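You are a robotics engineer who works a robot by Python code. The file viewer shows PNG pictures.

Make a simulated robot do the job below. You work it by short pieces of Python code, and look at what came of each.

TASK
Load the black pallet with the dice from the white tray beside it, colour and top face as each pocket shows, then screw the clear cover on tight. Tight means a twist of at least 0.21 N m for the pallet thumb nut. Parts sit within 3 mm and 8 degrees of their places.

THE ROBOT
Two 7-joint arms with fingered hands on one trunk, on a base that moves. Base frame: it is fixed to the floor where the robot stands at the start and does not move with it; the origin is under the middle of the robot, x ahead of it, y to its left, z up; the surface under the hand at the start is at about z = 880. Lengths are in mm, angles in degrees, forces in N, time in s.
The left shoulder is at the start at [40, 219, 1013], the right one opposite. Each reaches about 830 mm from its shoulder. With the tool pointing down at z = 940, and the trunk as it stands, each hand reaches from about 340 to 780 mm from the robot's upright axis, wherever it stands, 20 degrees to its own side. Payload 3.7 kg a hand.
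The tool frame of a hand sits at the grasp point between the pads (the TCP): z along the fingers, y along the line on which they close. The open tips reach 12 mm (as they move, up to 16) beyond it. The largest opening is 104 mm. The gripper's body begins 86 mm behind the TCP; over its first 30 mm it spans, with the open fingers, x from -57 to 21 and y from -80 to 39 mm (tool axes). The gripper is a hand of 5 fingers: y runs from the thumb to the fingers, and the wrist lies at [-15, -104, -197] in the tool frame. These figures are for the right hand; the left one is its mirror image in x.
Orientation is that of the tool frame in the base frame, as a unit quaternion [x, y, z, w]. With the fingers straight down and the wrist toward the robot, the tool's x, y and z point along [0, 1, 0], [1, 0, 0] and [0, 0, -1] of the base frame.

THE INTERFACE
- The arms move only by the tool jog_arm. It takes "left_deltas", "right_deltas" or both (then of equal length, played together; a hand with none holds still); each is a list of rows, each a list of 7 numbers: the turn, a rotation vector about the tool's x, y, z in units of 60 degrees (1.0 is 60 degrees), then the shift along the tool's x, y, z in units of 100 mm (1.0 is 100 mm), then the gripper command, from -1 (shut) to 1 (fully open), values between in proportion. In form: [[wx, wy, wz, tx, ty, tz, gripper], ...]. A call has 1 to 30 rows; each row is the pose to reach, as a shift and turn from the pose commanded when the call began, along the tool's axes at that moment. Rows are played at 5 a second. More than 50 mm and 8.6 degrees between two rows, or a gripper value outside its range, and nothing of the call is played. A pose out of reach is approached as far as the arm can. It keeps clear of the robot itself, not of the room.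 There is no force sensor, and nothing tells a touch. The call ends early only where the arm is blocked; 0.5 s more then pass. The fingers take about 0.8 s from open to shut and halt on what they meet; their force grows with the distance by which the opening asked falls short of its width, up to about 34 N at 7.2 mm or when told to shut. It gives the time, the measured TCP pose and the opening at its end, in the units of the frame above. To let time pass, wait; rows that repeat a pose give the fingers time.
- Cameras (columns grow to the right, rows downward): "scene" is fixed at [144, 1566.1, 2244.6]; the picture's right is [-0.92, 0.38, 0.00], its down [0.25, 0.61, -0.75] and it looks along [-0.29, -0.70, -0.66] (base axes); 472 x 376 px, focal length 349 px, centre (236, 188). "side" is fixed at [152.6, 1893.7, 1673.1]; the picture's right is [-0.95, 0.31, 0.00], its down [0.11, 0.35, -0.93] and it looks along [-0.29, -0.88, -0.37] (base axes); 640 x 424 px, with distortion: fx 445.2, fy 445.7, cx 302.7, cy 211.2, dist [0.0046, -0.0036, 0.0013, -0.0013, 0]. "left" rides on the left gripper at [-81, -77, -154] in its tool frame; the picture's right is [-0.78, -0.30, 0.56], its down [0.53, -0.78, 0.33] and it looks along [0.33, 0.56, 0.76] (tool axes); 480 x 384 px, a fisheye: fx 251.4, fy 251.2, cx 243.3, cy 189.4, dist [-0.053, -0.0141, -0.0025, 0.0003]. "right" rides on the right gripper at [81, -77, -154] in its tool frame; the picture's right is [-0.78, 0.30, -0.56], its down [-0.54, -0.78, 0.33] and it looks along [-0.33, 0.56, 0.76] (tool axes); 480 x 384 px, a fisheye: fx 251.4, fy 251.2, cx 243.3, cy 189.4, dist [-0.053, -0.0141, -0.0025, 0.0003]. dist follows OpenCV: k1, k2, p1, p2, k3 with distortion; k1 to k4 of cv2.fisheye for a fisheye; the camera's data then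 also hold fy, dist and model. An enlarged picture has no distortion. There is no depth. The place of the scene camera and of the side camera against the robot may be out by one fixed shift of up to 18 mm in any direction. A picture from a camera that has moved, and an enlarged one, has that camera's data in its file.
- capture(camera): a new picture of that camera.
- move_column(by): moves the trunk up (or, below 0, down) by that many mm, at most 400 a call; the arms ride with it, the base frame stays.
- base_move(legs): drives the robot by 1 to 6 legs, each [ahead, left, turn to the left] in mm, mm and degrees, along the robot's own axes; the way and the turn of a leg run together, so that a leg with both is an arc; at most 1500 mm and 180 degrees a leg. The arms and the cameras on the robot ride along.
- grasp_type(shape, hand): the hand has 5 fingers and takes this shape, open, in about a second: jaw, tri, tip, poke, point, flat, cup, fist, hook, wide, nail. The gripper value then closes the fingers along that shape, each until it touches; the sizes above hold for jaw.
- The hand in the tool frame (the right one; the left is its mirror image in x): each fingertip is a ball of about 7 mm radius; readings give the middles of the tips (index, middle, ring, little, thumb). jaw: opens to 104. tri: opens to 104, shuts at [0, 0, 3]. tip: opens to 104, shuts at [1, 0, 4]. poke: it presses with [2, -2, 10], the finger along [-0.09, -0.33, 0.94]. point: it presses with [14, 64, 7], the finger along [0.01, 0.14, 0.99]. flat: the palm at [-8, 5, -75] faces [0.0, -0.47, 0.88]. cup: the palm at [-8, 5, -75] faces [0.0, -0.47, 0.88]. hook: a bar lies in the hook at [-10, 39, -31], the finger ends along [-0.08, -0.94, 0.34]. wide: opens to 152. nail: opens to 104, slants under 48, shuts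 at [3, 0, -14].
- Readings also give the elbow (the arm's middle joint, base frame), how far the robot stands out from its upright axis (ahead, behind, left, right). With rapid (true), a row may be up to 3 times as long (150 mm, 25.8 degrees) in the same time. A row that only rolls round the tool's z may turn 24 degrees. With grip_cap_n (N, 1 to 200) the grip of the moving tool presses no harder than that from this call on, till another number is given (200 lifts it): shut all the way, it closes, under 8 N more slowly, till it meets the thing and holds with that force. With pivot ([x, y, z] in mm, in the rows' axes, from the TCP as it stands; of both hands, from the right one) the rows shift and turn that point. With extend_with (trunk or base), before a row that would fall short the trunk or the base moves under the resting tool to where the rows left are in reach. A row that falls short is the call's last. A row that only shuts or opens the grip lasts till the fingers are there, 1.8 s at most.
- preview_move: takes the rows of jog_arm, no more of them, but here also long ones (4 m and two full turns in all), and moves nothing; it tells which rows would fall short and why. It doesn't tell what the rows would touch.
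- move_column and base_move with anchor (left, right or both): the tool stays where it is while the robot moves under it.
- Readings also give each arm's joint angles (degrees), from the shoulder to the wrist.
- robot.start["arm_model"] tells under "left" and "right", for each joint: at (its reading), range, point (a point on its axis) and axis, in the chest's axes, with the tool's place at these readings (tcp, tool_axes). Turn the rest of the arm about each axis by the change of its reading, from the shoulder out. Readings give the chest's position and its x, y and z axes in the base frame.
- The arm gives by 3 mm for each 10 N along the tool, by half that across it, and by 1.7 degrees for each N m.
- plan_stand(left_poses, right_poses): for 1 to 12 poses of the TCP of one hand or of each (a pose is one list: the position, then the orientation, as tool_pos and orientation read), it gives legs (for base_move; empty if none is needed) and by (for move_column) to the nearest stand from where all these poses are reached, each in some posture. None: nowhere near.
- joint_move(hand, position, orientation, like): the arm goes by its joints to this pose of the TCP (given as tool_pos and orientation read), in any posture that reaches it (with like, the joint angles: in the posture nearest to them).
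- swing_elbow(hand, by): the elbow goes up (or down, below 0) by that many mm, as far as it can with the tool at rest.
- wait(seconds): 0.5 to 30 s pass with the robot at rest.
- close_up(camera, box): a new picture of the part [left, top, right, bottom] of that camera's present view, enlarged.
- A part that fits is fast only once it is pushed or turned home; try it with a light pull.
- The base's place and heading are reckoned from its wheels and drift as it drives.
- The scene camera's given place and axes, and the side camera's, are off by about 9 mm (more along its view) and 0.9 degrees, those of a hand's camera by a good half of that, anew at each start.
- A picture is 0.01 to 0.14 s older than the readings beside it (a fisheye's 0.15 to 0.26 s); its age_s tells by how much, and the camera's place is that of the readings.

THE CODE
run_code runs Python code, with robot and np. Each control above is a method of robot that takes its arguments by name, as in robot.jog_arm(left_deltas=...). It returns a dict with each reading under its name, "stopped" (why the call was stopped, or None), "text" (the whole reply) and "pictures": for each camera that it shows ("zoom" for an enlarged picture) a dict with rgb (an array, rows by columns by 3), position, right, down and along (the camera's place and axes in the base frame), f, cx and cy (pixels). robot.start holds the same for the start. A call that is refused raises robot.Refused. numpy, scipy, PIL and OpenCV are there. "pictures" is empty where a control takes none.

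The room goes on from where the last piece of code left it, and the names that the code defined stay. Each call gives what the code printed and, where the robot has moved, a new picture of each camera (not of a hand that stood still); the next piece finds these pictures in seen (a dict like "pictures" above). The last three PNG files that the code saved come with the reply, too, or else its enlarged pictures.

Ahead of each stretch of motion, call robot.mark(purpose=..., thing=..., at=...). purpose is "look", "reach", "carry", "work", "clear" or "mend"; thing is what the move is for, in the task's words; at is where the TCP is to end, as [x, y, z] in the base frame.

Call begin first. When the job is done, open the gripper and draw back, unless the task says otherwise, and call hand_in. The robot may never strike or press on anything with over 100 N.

Request:
begin()

```text
The code runs in /workdir/runs/start0.
time: 0.0
left_tool_pos: [479.1, 337.0, 1137.6]
left_orientation: [0.707, 0.707, -0.001, 0.0]
left_finger_gap: 103.6
left_shape: jaw
left_fingertips: [[-5.7, 57.7, 3.0], [10.7, 59.3, 4.2], [28.9, 60.2, 0.3], [43.9, 56.4, -18.7], [0.9, -58.2, 1.9]]
left_joint angles: [107.2, 49.1, -47.1, 83.5, 72.6, -115.2, 25.6]
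left_elbow: [249.9, 448.5, 1088.2]
right_tool_pos: [354.6, -67.6, 1200.4]
right_orientation: [0.707, 0.707, -0.001, -0.001]
right_finger_gap: 103.5
right_shape: jaw
right_fingertips: [[6.1, 58.8, 3.0], [-10.8, 58.4, 3.8], [-28.1, 59.6, -0.2], [-42.8, 56.8, -18.9], [-0.2, -59.6, 2.6]]
right_joint angles: [136.2, 23.0, -68.1, 90.1, -80.5, 115.2, -109.1]
right_elbow: [242.6, -326.0, 1235.1]
trunk travel left (down, up): [-250.0, 221.0]
robot x, y, heading: [-0.8, 2.5, 0.0]
stands out: [554.0, 419.0, 526.0, 398.0]
chest position: [0.7, 1.8, 1011.9]
chest axes: [[1.0, 0.0, -0.0011], [0.0, 1.0, -0.0011], [0.0011, 0.0011, 1.0]]
at 0 s; pictures: scene, right, left, side
```

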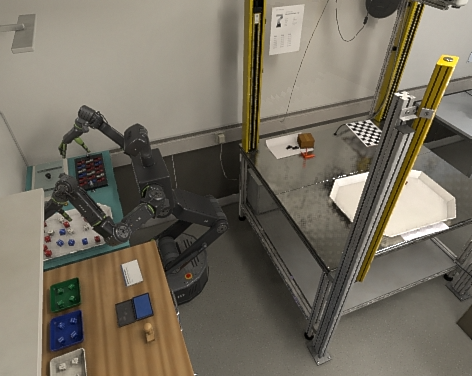

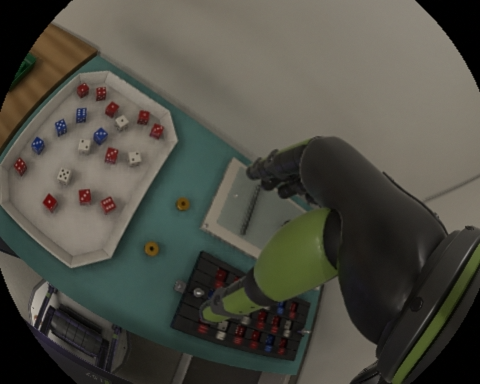

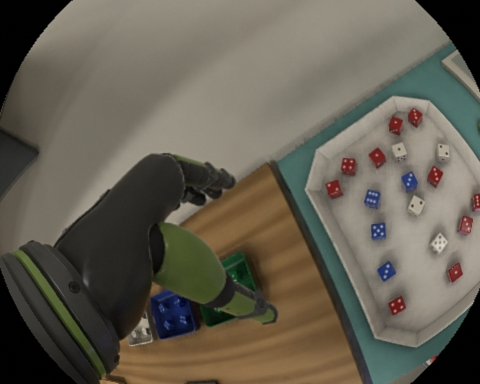

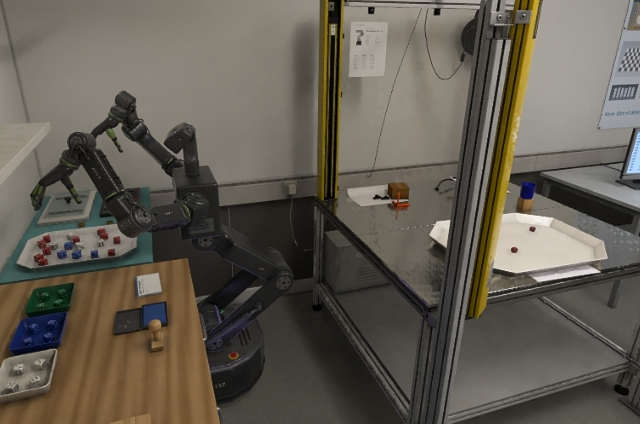

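```python
import numpy as np, cv2
from PIL import Image
print(robot.start.keys())
for k,v in robot.start['pictures'].items():
    print(k,{a:b for a,b in v.items() if a!='rgb'})
print(robot.start['arm_model'])
r=robot.close_up(camera='right',box=[160,240,320,368])
print({a:b for a,b in r['pictures']['zoom'].items() if a!='rgb'}, r['pictures']['zoom']['rgb'].shape)
r=robot.close_up(camera='scene',box=[20,140,130,228])
r=robot.close_up(camera='right',box=[130,140,310,284])
```

```text
dict_keys(['stopped', 'text', 'time', 'left_tool_pos', 'left_orientation', 'left_finger_gap', 'left_shape', 'left_fingertips', 'left_joint angles', 'left_elbow', 'right_tool_pos', 'right_orientation', 'right_finger_gap', 'right_shape', 'right_fingertips', 'right_joint angles', 'right_elbow', 'trunk travel left (down, up)', 'robot x, y, heading', 'stands out', 'chest position', 'chest axes', 'pictures', 'arm_model'])
scene {'position': array([ 144. , 1566.1, 2244.6]), 'right': array([-0.9242,  0.3819,  0.    ]), 'down': array([ 0.2506,  0.6065, -0.7546]), 'along': array([-0.2882, -0.6974, -0.6562]), 'f': 348.6, 'cx': 236.0, 'cy': 188.0, 'age_s': 0.095}
right {'position': array([ 276.9,   14.5, 1354.8]), 'right': array([ 0.2985, -0.7755,  0.5564]), 'down': array([-0.7771, -0.5359, -0.3301]), 'along': array([ 0.5541, -0.3338, -0.7626]), 'f': 251.4, 'cx': 243.3, 'cy': 189.4, 'fy': 251.2, 'dist': array([-0.053 , -0.0141, -0.0025,  0.0003]), 'model': 'fisheye', 'age_s': 0.196}
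left {'position': array([ 401.4,  257.3, 1292. ]), 'right': array([-0.2971, -0.7774, -0.5543]), 'down': array([-0.7786,  0.5333, -0.3308]), 'along': array([ 0.5529,  0.3332, -0.7637]), 'f': 251.4, 'cx': 243.3, 'cy': 189.4, 'fy': 251.2, 'dist': array([-0.053 , -0.0141, -0.0025,  0.0003]), 'model': 'fisheye', 'age_s': 0.203}
side {'position': array([ 152.6, 1893.7, 1673.1]), 'right': array([-0.9507,  0.3102,  0.    ]), 'down': array([ 0.1136,  0.3481, -0.9305]), 'along': array([-0.2886, -0.8846, -0.3662]), 'f': 445.2, 'cx': 302.7, 'cy': 211.2, 'fy': 445.7, 'dist': array([ 0.0046, -0.0036,  0.0013, -0.0013,  0.    ]), 'model': 'radial', 'age_s': 0.125}
{'left': {'at': [107.17, 49.14, -47.06, 83.5, 72.57, -115.17, 25.61], 'range': [[-66.0, 170.0], [-23.0, 147.0], [-147.0, 147.0], [2.0, 144.0], [-164.0, 164.0], [-115.0, 115.0], [-172.0, 172.0]], 'point': [[38.9, 149.5, 0.8], [38.9, 218.0, 0.9], [98.4, 290.0, 19.4], [243.6, 448.3, 78.9], [292.4, 427.7, 158.8], [371.2, 349.8, 324.2], [404.3, 349.8, 280.3]], 'axis': [[0.0, -1.0, -0.0011], [-0.2962, -0.001, 0.9551], [-0.6249, -0.7561, -0.1946], [0.7089, -0.4451, -0.5472], [-0.3957, 0.3913, -0.8309], [-0.3447, -0.9018, -0.2605], [-0.6022, -0.0004, 0.7984]], 'slides': [False, False, False, False, False, False, False], 'tcp': [475.7, 334.9, 127.0], 'tool_axes': [[-0.0004, 1.0, 0.0002], [1.0, 0.0004, 0.0004], [0.0004, 0.0002, -1.0]]}, 'right': {'at': [136.2, 23.03, -68.12, 90.12, -80.51, 115.16, -109.12], 'range': [[-66.0, 170.0], [-23.0, 147.0], [-147.0, 147.0], [2.0, 144.0], [-164.0, 164.0], [-115.0, 115.0], [-172.0, 172.0]], 'point': [[38.9, -151.7, 0.5], [38.9, -220.3, 0.4], [99.4, -257.5, 63.6], [240.3, -327.5, 221.6], [251.2, -255.3, 283.6], [247.3, -85.2, 387.0], [280.4, -85.1, 343.1]], 'axis': [[0.0, -1.0, -0.0011], [0.7225,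 0.0008, -0.6914], [0.6363, -0.392, 0.6645], [-0.7713, -0.3435, 0.5359], [-0.0196, 0.8543, 0.5195], [-0.7547, 0.3282, -0.5681], [0.6019, 0.0017, -0.7986]], 'slides': [False, False, False, False, False, False, False], 'tcp': [351.8, -69.8, 189.8], 'tool_axes': [[-0.0005, 1.0, 0.0017], [1.0, 0.0005, 0.0001], [0.0001, 0.0017, -1.0]]}}
{'position': array([ 276.9,   14.5, 1354.8]), 'right': array([ 0.2985, -0.7755,  0.5564]), 'down': array([-0.7771, -0.5359, -0.3301]), 'along': array([ 0.5541, -0.3338, -0.7626]), 'f': 555.6, 'cx': 251.1, 'cy': -86.6, 'age_s': 0.196} (480, 480, 3)
at 0 s; pictures: 002_zoom.png, 003_zoom.png, 004_zoom.png
```

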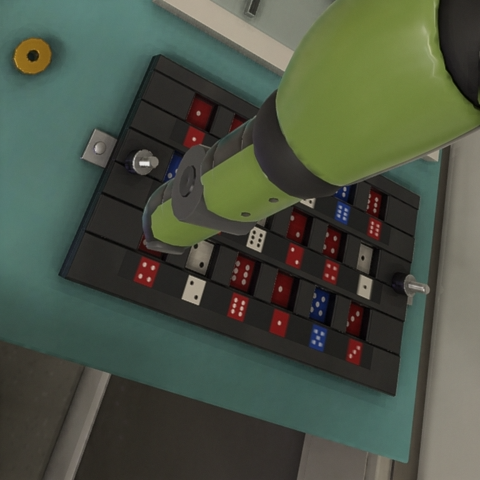

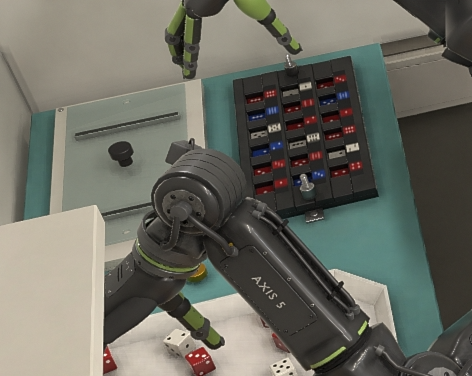

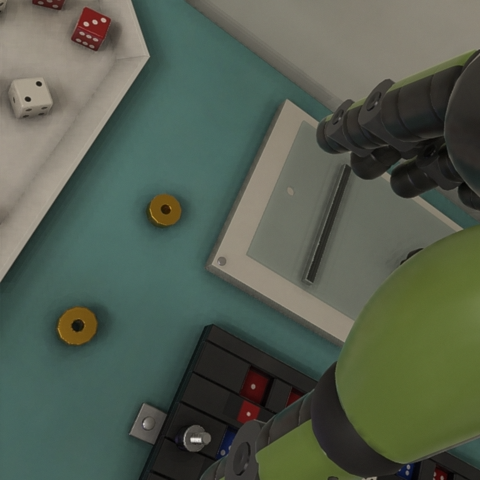

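```python
def cu(cam,box,name=None,scale=2):
    r=robot.close_up(camera=cam,box=box)
    p=r['pictures']['zoom']
    if name:
        im=Image.fromarray(p['rgb'])
        im=im.resize((im.width*scale,im.height*scale),Image.LANCZOS)
        im.save(name)
    return p
a=cu('scene',[70,148,114,196],'a.png')
b=cu('right',[185,255,255,345],'b.png')
c=cu('right',[235,280,315,365],'c.png')
print(a['rgb'].shape,b['rgb'].shape)
```

```text
(376, 472, 3) (480, 480, 3)
at 0 s; pictures: a.png, b.png, c.png
```

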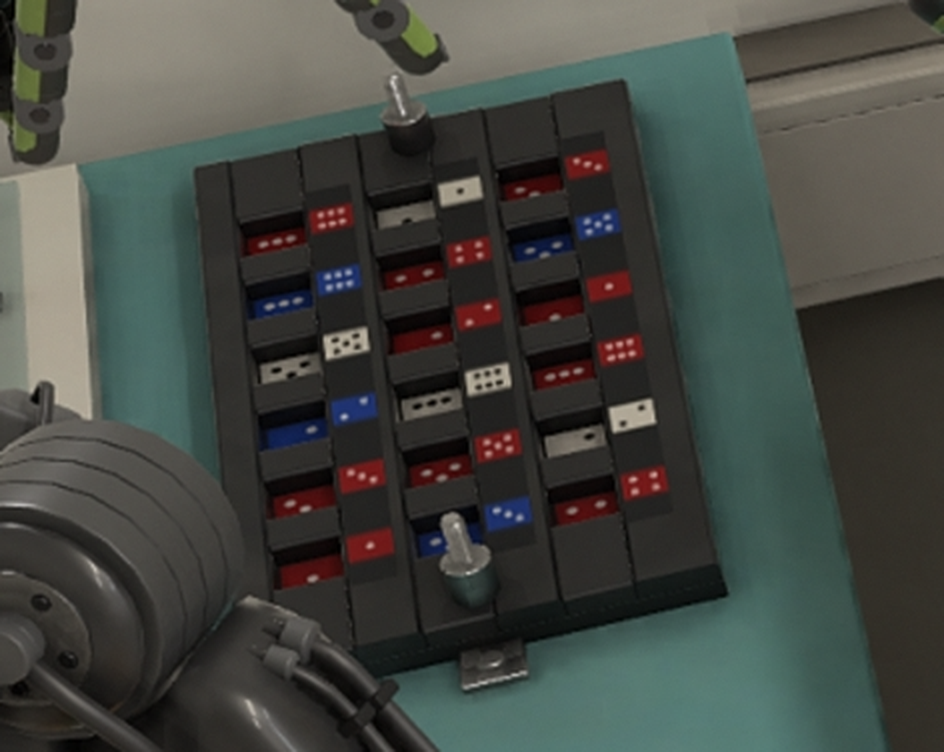

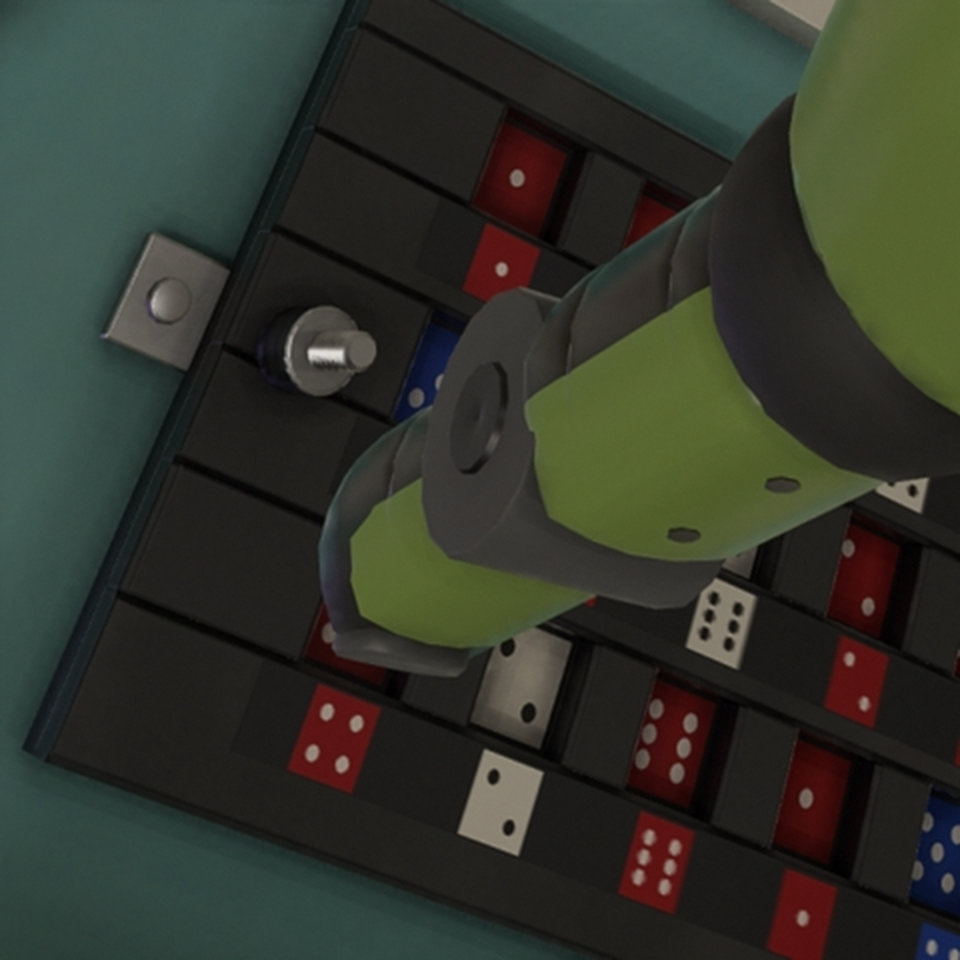

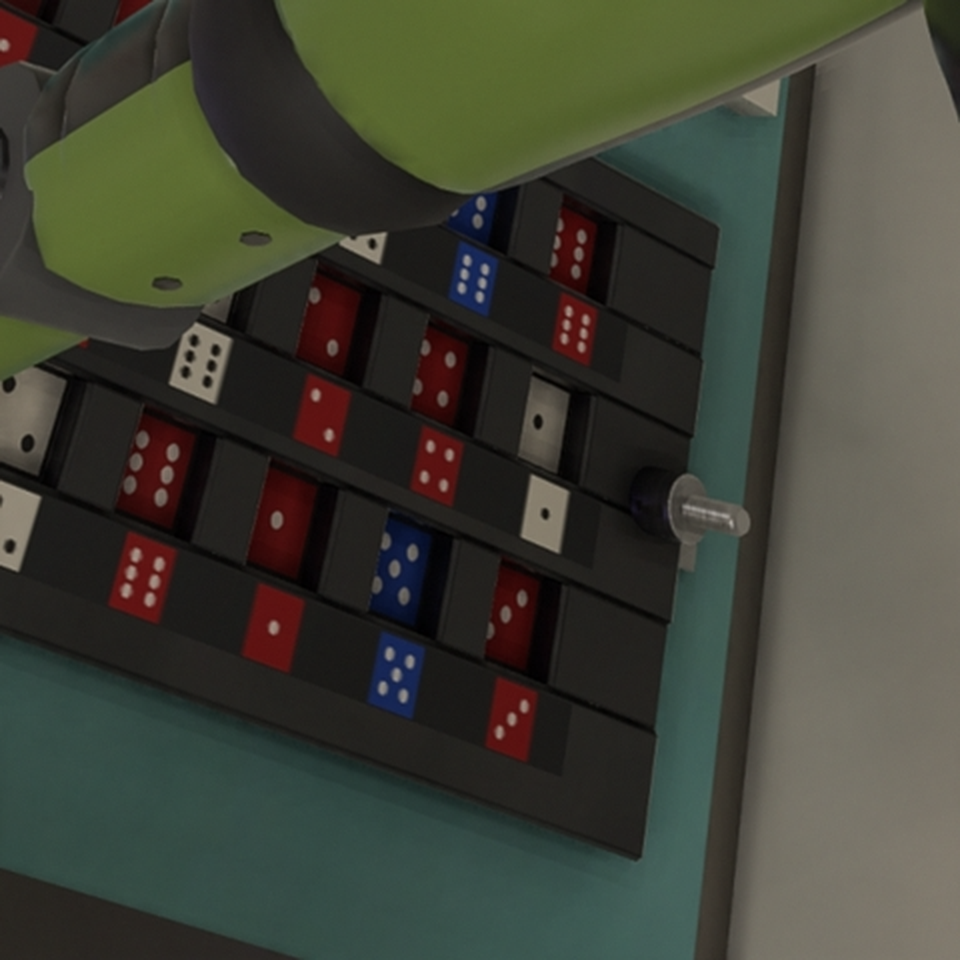

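```python
a=cu('right',[0,65,180,270],'a.png')
b=cu('left',[300,90,480,350],'b.png')
c=cu('scene',[35,200,135,270],'c.png')
```

```text
at 0 s; pictures: a.png, b.png, c.png
```

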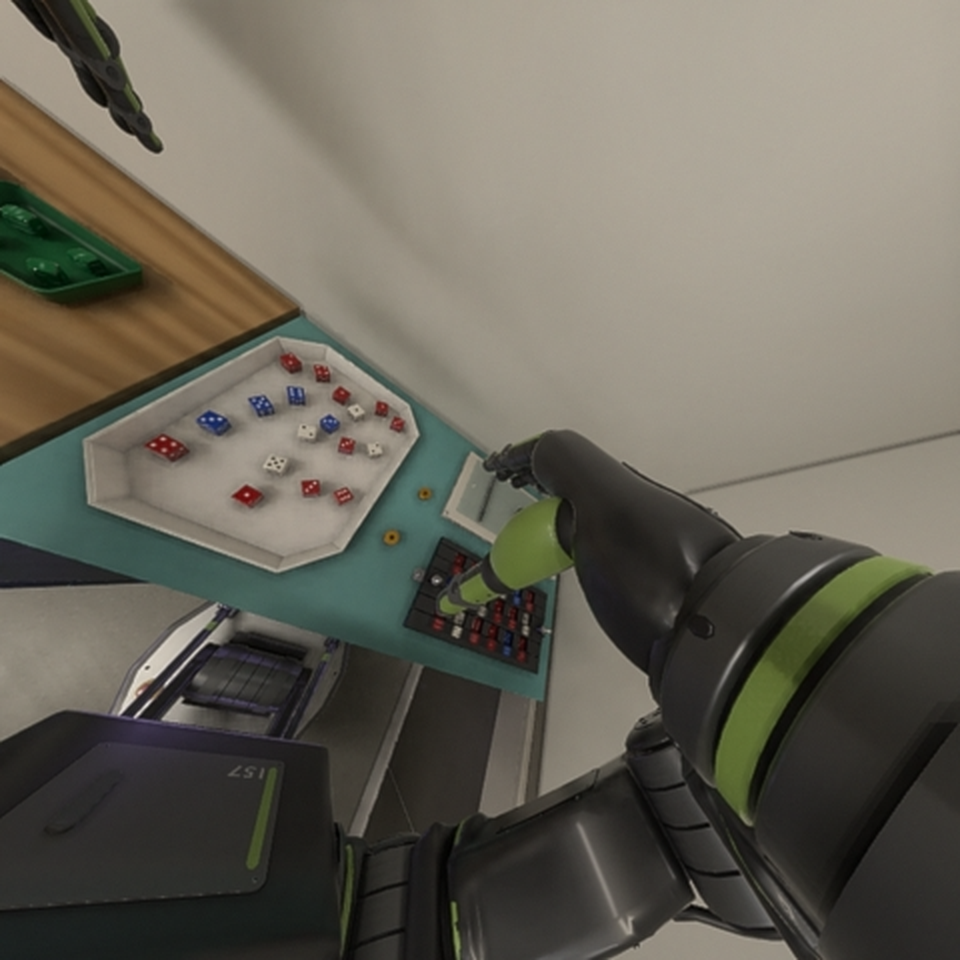

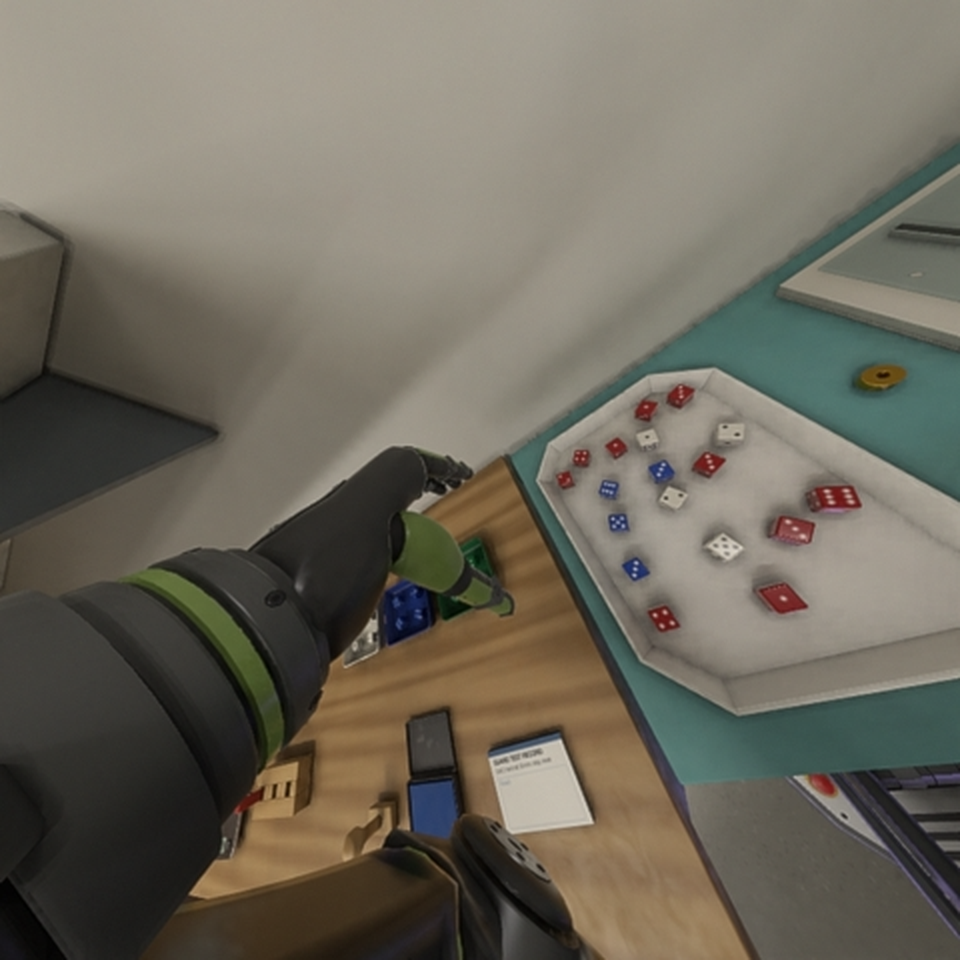

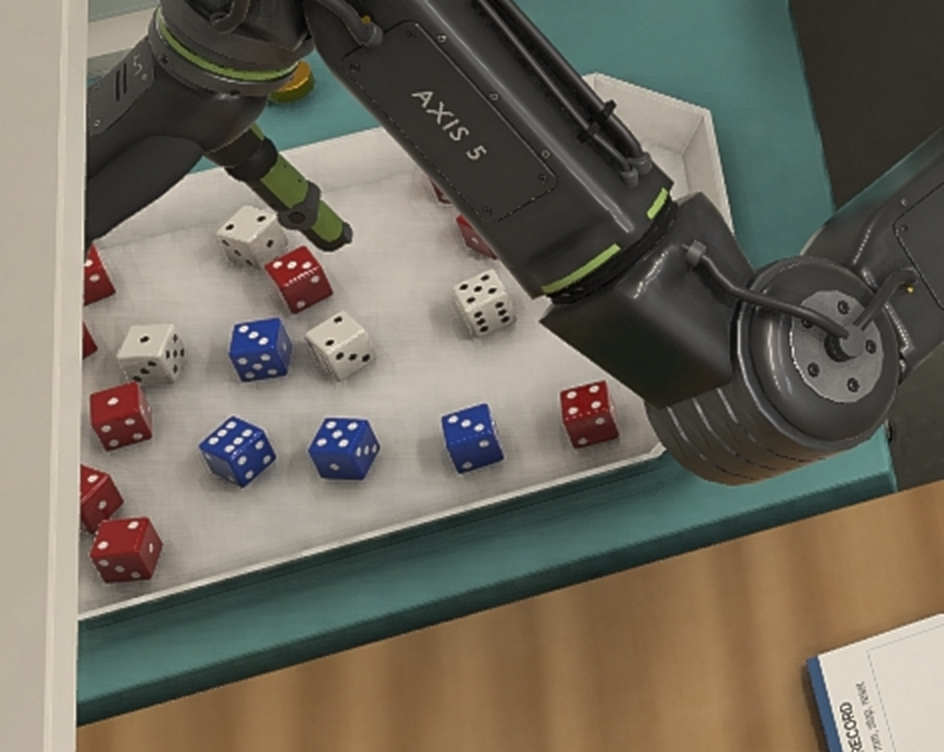

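```python
from scipy.spatial.transform import Rotation as Rot
def camR(p): return np.array([p['right'],p['down'],p['along']],float)
def proj(p,P):
    P=np.atleast_2d(np.array(P,float)); q=(P-p['position'])@camR(p).T
    fx=p['f']; fy=p.get('fy',fx)
    m=p.get('model')
    if m=='fisheye':
        r=np.hypot(q[:,0],q[:,1]); th=np.arctan2(r,q[:,2]); k=p['dist']
        td=th*(1+k[0]*th**2+k[1]*th**4+k[2]*th**6+k[3]*th**8)
        s=td/np.maximum(r,1e-9)
        return np.c_[p['cx']+fx*s*q[:,0],p['cy']+fy*s*q[:,1]]
    x=q[:,0]/q[:,2]; y=q[:,1]/q[:,2]
    if m=='radial':
        k1,k2,p1,p2,k3=p['dist']; r2=x*x+y*y; f=1+k1*r2+k2*r2**2+k3*r2**3
        x,y=x*f+2*p1*x*y+p2*(r2+2*x*x), y*f+p1*(r2+2*y*y)+2*p2*x*y
    return np.c_[p['cx']+fx*x,p['cy']+fy*y]
def ray(p,uv):
    uv=np.atleast_2d(np.array(uv,float)); fx=p['f']; fy=p.get('fy',fx)
    x=(uv[:,0]-p['cx'])/fx; y=(uv[:,1]-p['cy'])/fy
    m=p.get('model')
    if m=='fisheye':
        td=np.hypot(x,y); th=td.copy(); k=p['dist']
        for i in range(30): th=td/(1+k[0]*th**2+k[1]*th**4+k[2]*th**6+k[3]*th**8)
        s=np.sin(th)/np.maximum(td,1e-9); d=np.c_[x*s,y*s,np.cos(th)]
    else:
        if m=='radial':
            K=np.eye(3); u=cv2.undistortPoints(np.c_[x,y].reshape(-1,1,2),K,np.array(p['dist'])).reshape(-1,2); x,y=u.T
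        d=np.c_[x,y,np.ones(len(x))]
    d=d@camR(p); return d/np.linalg.norm(d,axis=1)[:,None]
def onz(p,uv,z):
    d=ray(p,uv); t=(z-p['position'][2])/d[:,2]; return p['position']+d*t[:,None]
def tri(obs):
    A=np.zeros((3,3)); b=np.zeros(3)
    for p,uv in obs:
        d=ray(p,uv)[0]; M=np.eye(3)-np.outer(d,d); A+=M; b+=M@p['position']
    X=np.linalg.solve(A,b)
    res=[np.linalg.norm(np.cross(X-p['position'],ray(p,uv)[0])) for p,uv in obs]
    return X,res
def ortho(ps,xr,yr,z,s):
    # top-down: up = +x, left = +y
    xs=np.arange(xr[1],xr[0],-1/s); ys=np.arange(yr[1],yr[0],-1/s)
    X,Y=np.meshgrid(xs,ys,indexing='ij'); P=np.c_[X.ravel(),Y.ravel(),np.full(X.size,z)]
    out=np.zeros(X.shape+(3,),np.uint8)
    if isinstance(ps,dict): ps=[ps]
    for p in ps:
        uv=proj(p,P).reshape(X.shape+(2,)).astype(np.float32)-0.5
        h,w=p['rgb'].shape[:2]
        ok=(uv[...,0]>1)&(uv[...,0]<w-2)&(uv[...,1]>1)&(uv[...,1]<h-2)&(((P-p['position'])@p['along']).reshape(X.shape)>0)
        im=cv2.remap(p['rgb'],uv[...,0],uv[...,1],cv2.INTER_CUBIC)
        out[ok]=im[ok]
    return out
def grid(im,xr,yr,s,step=50,col=(255,255,0)):
    im=im.copy()
    for x in np.arange(np.ceil(xr[0]/step)*step,xr[1],step):
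        v=int(round((xr[1]-x)*s)); cv2.line(im,(0,v),(10,v),col,1); cv2.putText(im,'%d'%x,(12,v+4),0,0.4,col,1)
        for y in np.arange(np.ceil(yr[0]/step)*step,yr[1],step):
            u=int(round((yr[1]-y)*s)); cv2.drawMarker(im,(u,v),col,cv2.MARKER_CROSS,5,1)
    for y in np.arange(np.ceil(yr[0]/step)*step,yr[1],step):
        u=int(round((yr[1]-y)*s)); cv2.line(im,(u,0),(u,10),col,1); cv2.putText(im,'%d'%y,(u-12,22),0,0.4,col,1)
    return im
def save(im,n): Image.fromarray(im).save(n)
S0=robot.start['pictures']
def zoom(cam,box): return robot.close_up(camera=cam,box=[int(round(b)) for b in box])['pictures']['zoom']
ZR=[zoom('right',[x,y,x+70,y+70]) for x in range(0,300,55) for y in range(60,315,50)]
ZL=[zoom('left',[x,y,x+70,y+70]) for x in (300,355,410) for y in range(40,315,54)]
print([round(z['f']) for z in ZR],[round(z['f']) for z in ZL])
xr=(250,750); yr=(-480,260)
save(grid(ortho([S0['right']]+sorted(ZR,key=lambda z:z['f']),xr,yr,895,2),xr,yr,2),'a.png')
save(grid(ortho([S0['left']]+sorted(ZL,key=lambda z:z['f']),xr,yr,895,2),xr,yr,2),'b.png')
```

```text
[261, 229, 513, 235, 270, 332, 709, 891, 987, 856, 660, 307, 1122, 1294, 1380, 1262, 1053, 673, 1320, 1571, 1631, 1524, 1249, 874, 1391, 1619, 1685, 1580, 1324, 955, 1251, 1472, 1543, 1445, 1176, 798] [1018, 1289, 1416, 1326, 1110, 701, 670, 892, 1038, 934, 730, 299, 277, 439, 570, 477, 266, 328]
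at 0 s; pictures: a.png, b.png
```

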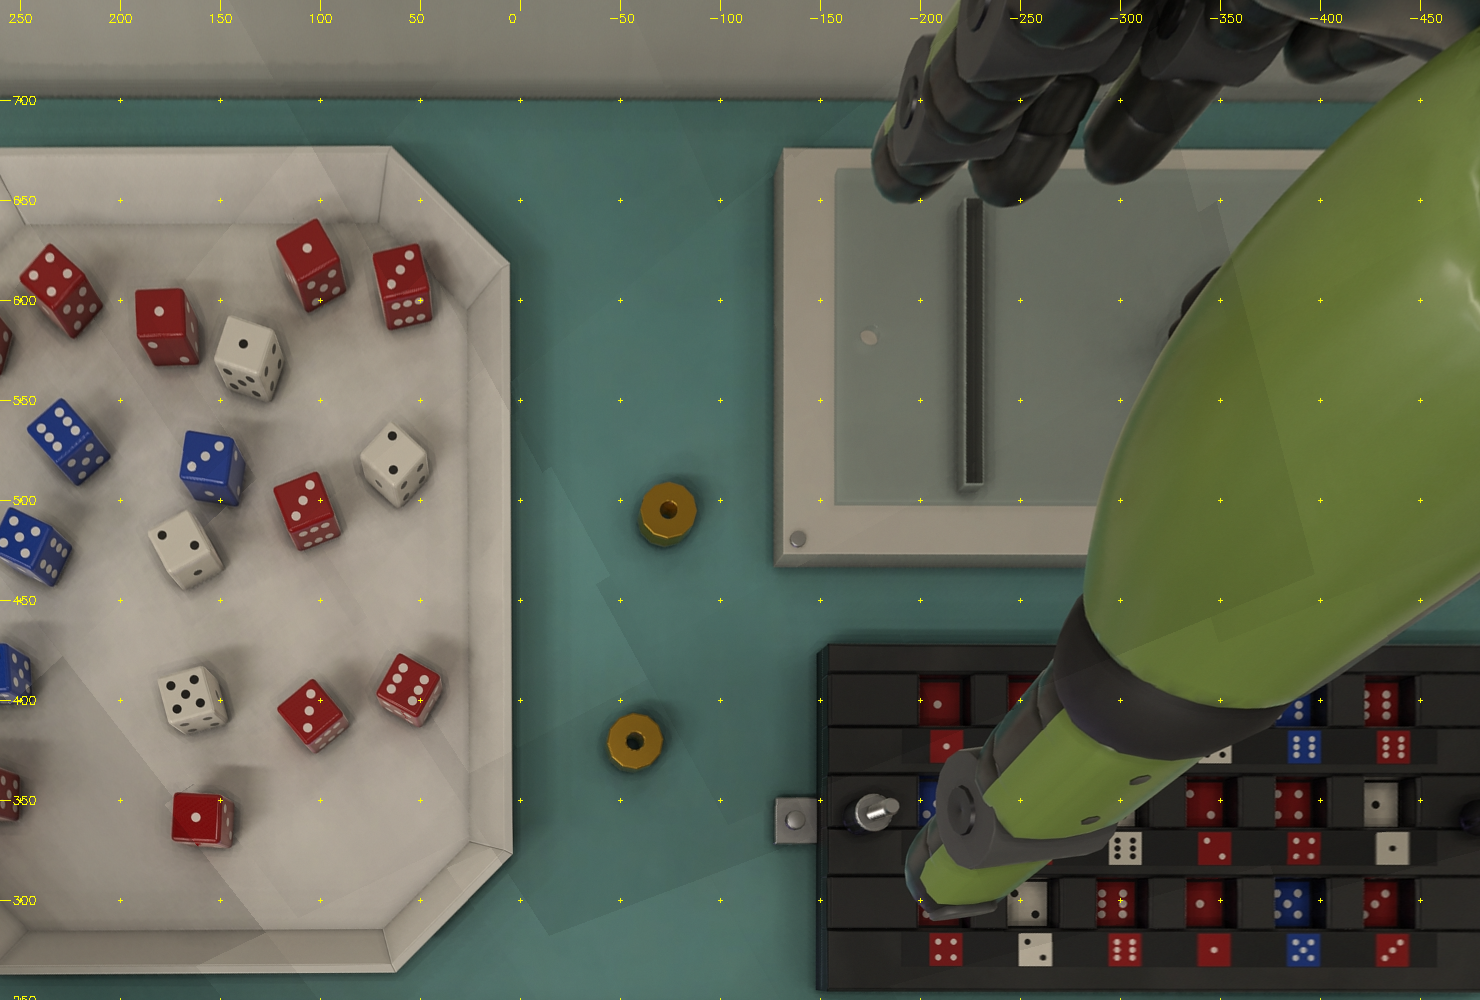

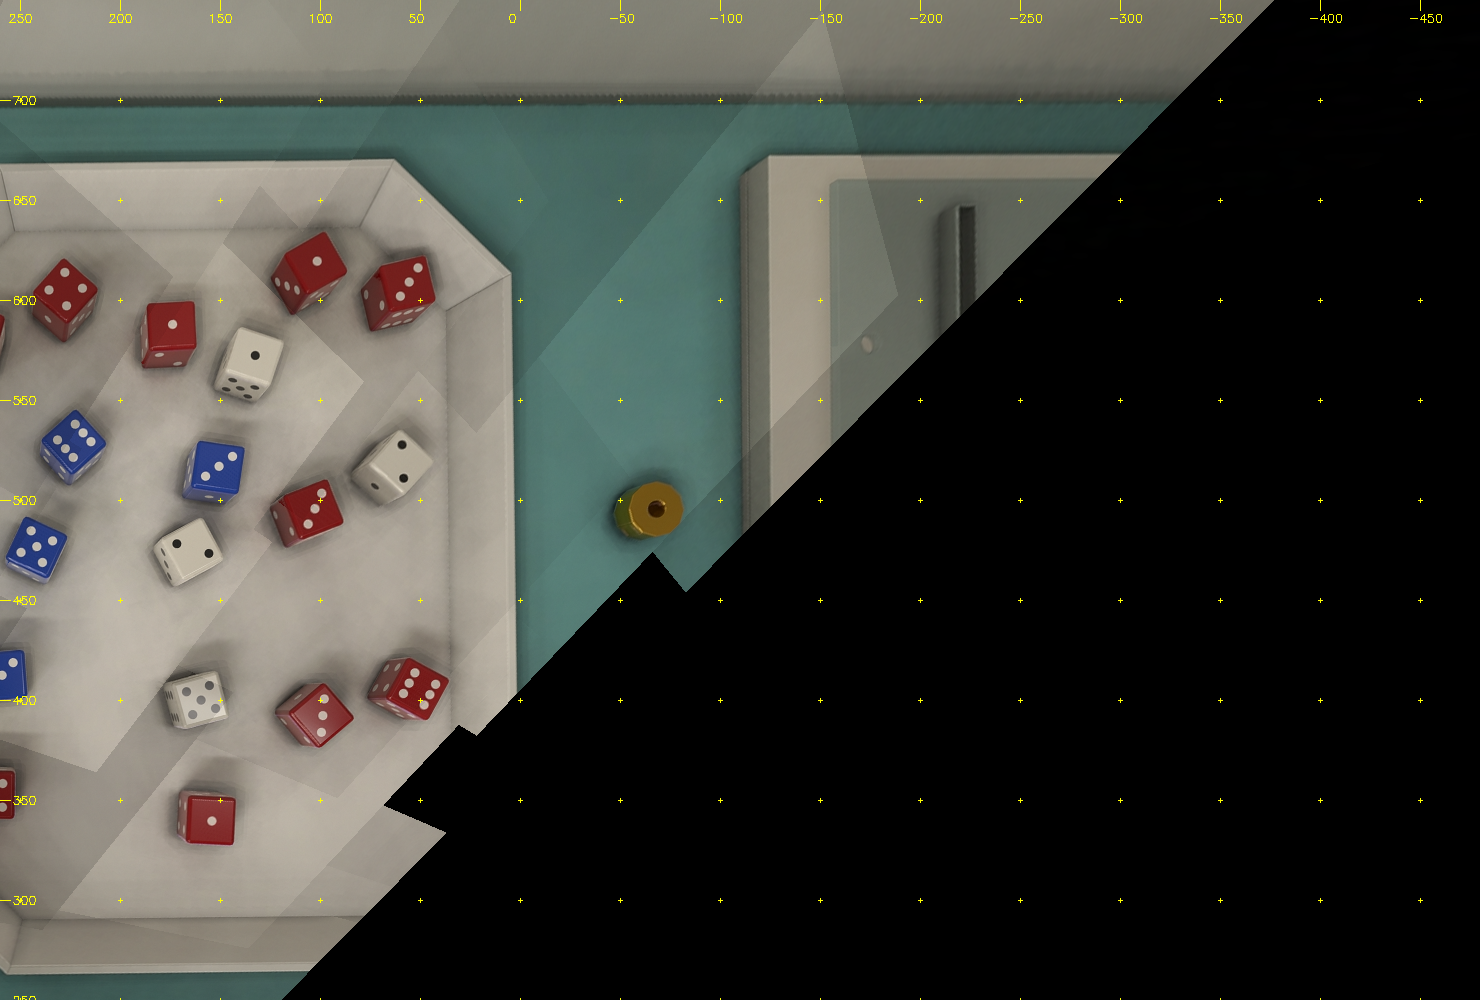

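```python
ZR=sorted(ZR,key=lambda z:z['f']); ZL=sorted(ZL,key=lambda z:z['f'])
xr=(290,680); yr=(0,340)
save(grid(ortho([S0['right']]+ZR,xr,yr,906,3),xr,yr,3),'a.png')
save(grid(ortho([S0['left']]+ZL,xr,yr,906,3),xr,yr,3),'b.png')
ZS=[zoom('side',[x,y,x+90,y+60]) for x in (5,70) for y in (180,225)]
save(np.vstack([np.hstack([ZS[0]['rgb'],ZS[2]['rgb']]),np.hstack([ZS[1]['rgb'],ZS[3]['rgb']])]),'c.png')
```

```text
at 0 s; pictures: a.png, b.png, c.png
```

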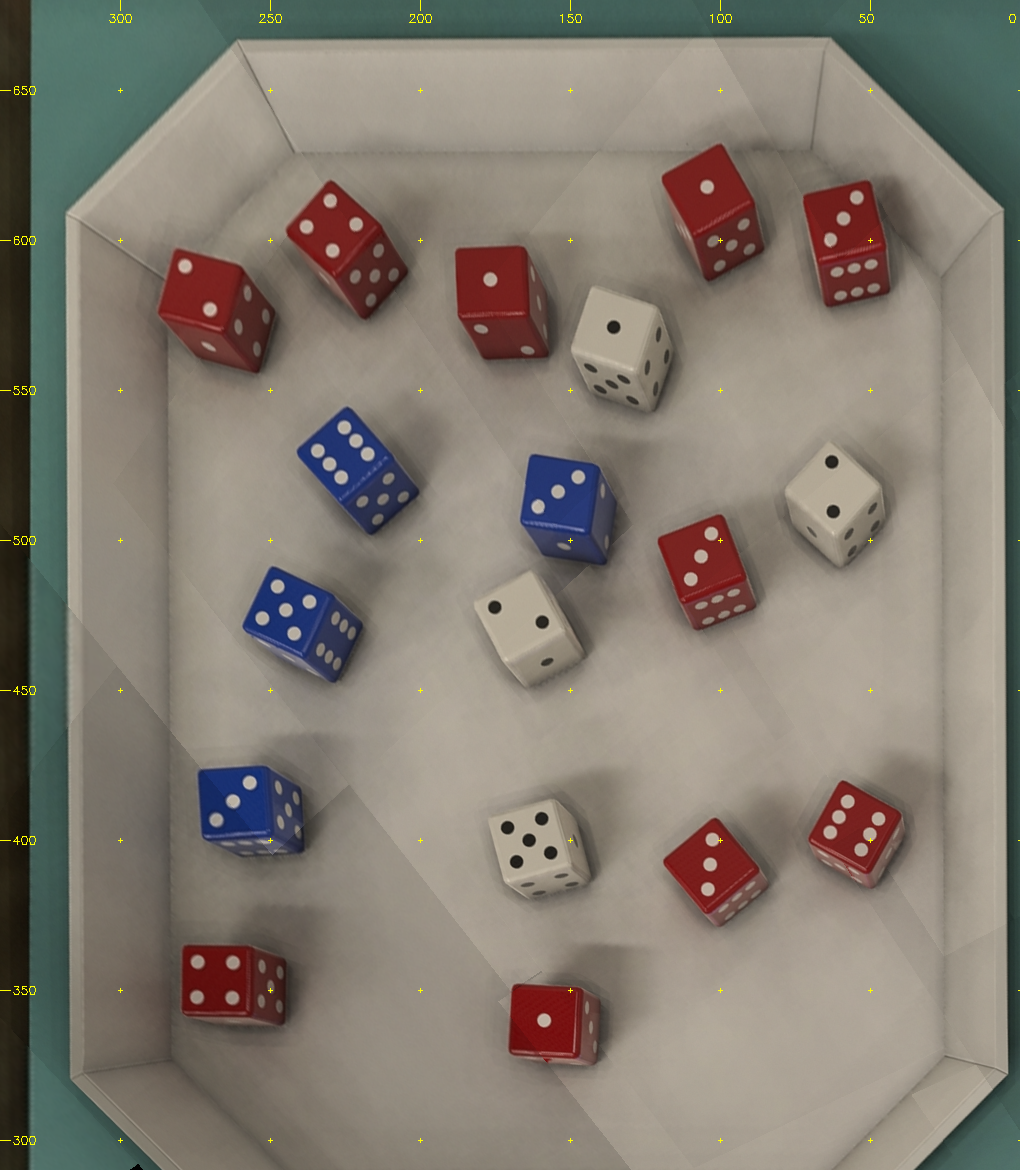

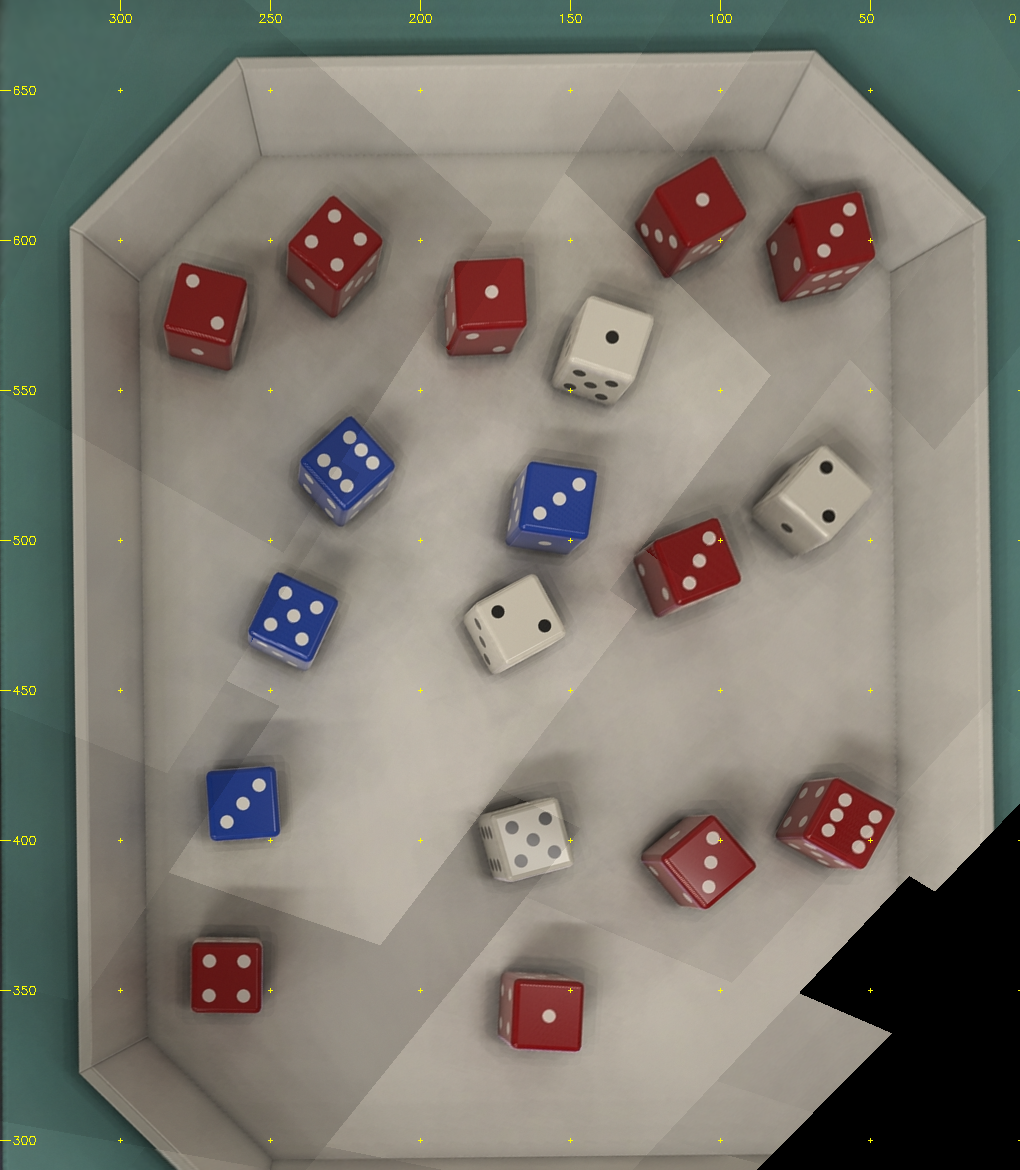

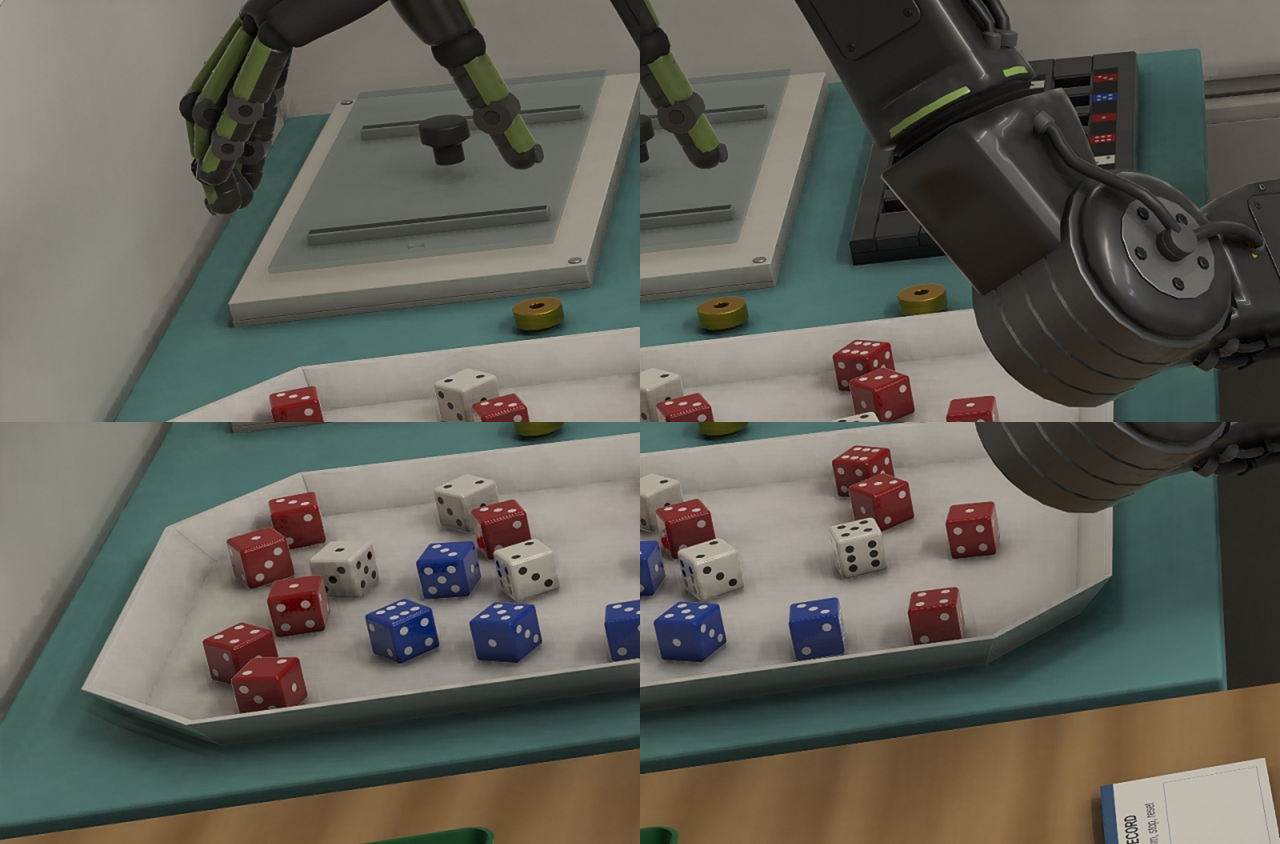

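```python
ZP=[zoom('right',[x,y,x+50,y+50]) for x in (160,195,230,265,290) for y in (240,275,310,332)]
ZP=sorted(ZP,key=lambda z:z['f']); print([round(z['f']) for z in ZP])
xr=(240,440); yr=(-520,-120)
save(grid(ortho([S0['right']]+ZP,xr,yr,898,4),xr,yr,4),'a.png')
ZC=[zoom('scene',[x,y,x+70,y+56]) for x,y in ((20,145),(60,145),(30,190),(30,215),(70,200))]
xr=(240,720); yr=(-560,-20)
save(grid(ortho([S0['scene']]+ZC,xr,yr,898,2.5),xr,yr,2.5),'b.png')
c=cu('scene',[0,0,260,300],'c.png')
```

```text
[1004, 1066, 1115, 1202, 1238, 1246, 1308, 1360, 1449, 1484, 1607, 1666, 1719, 1791, 1791, 1791, 1791, 1791, 1791, 1791]
at 0 s; pictures: a.png, b.png, c.png
```

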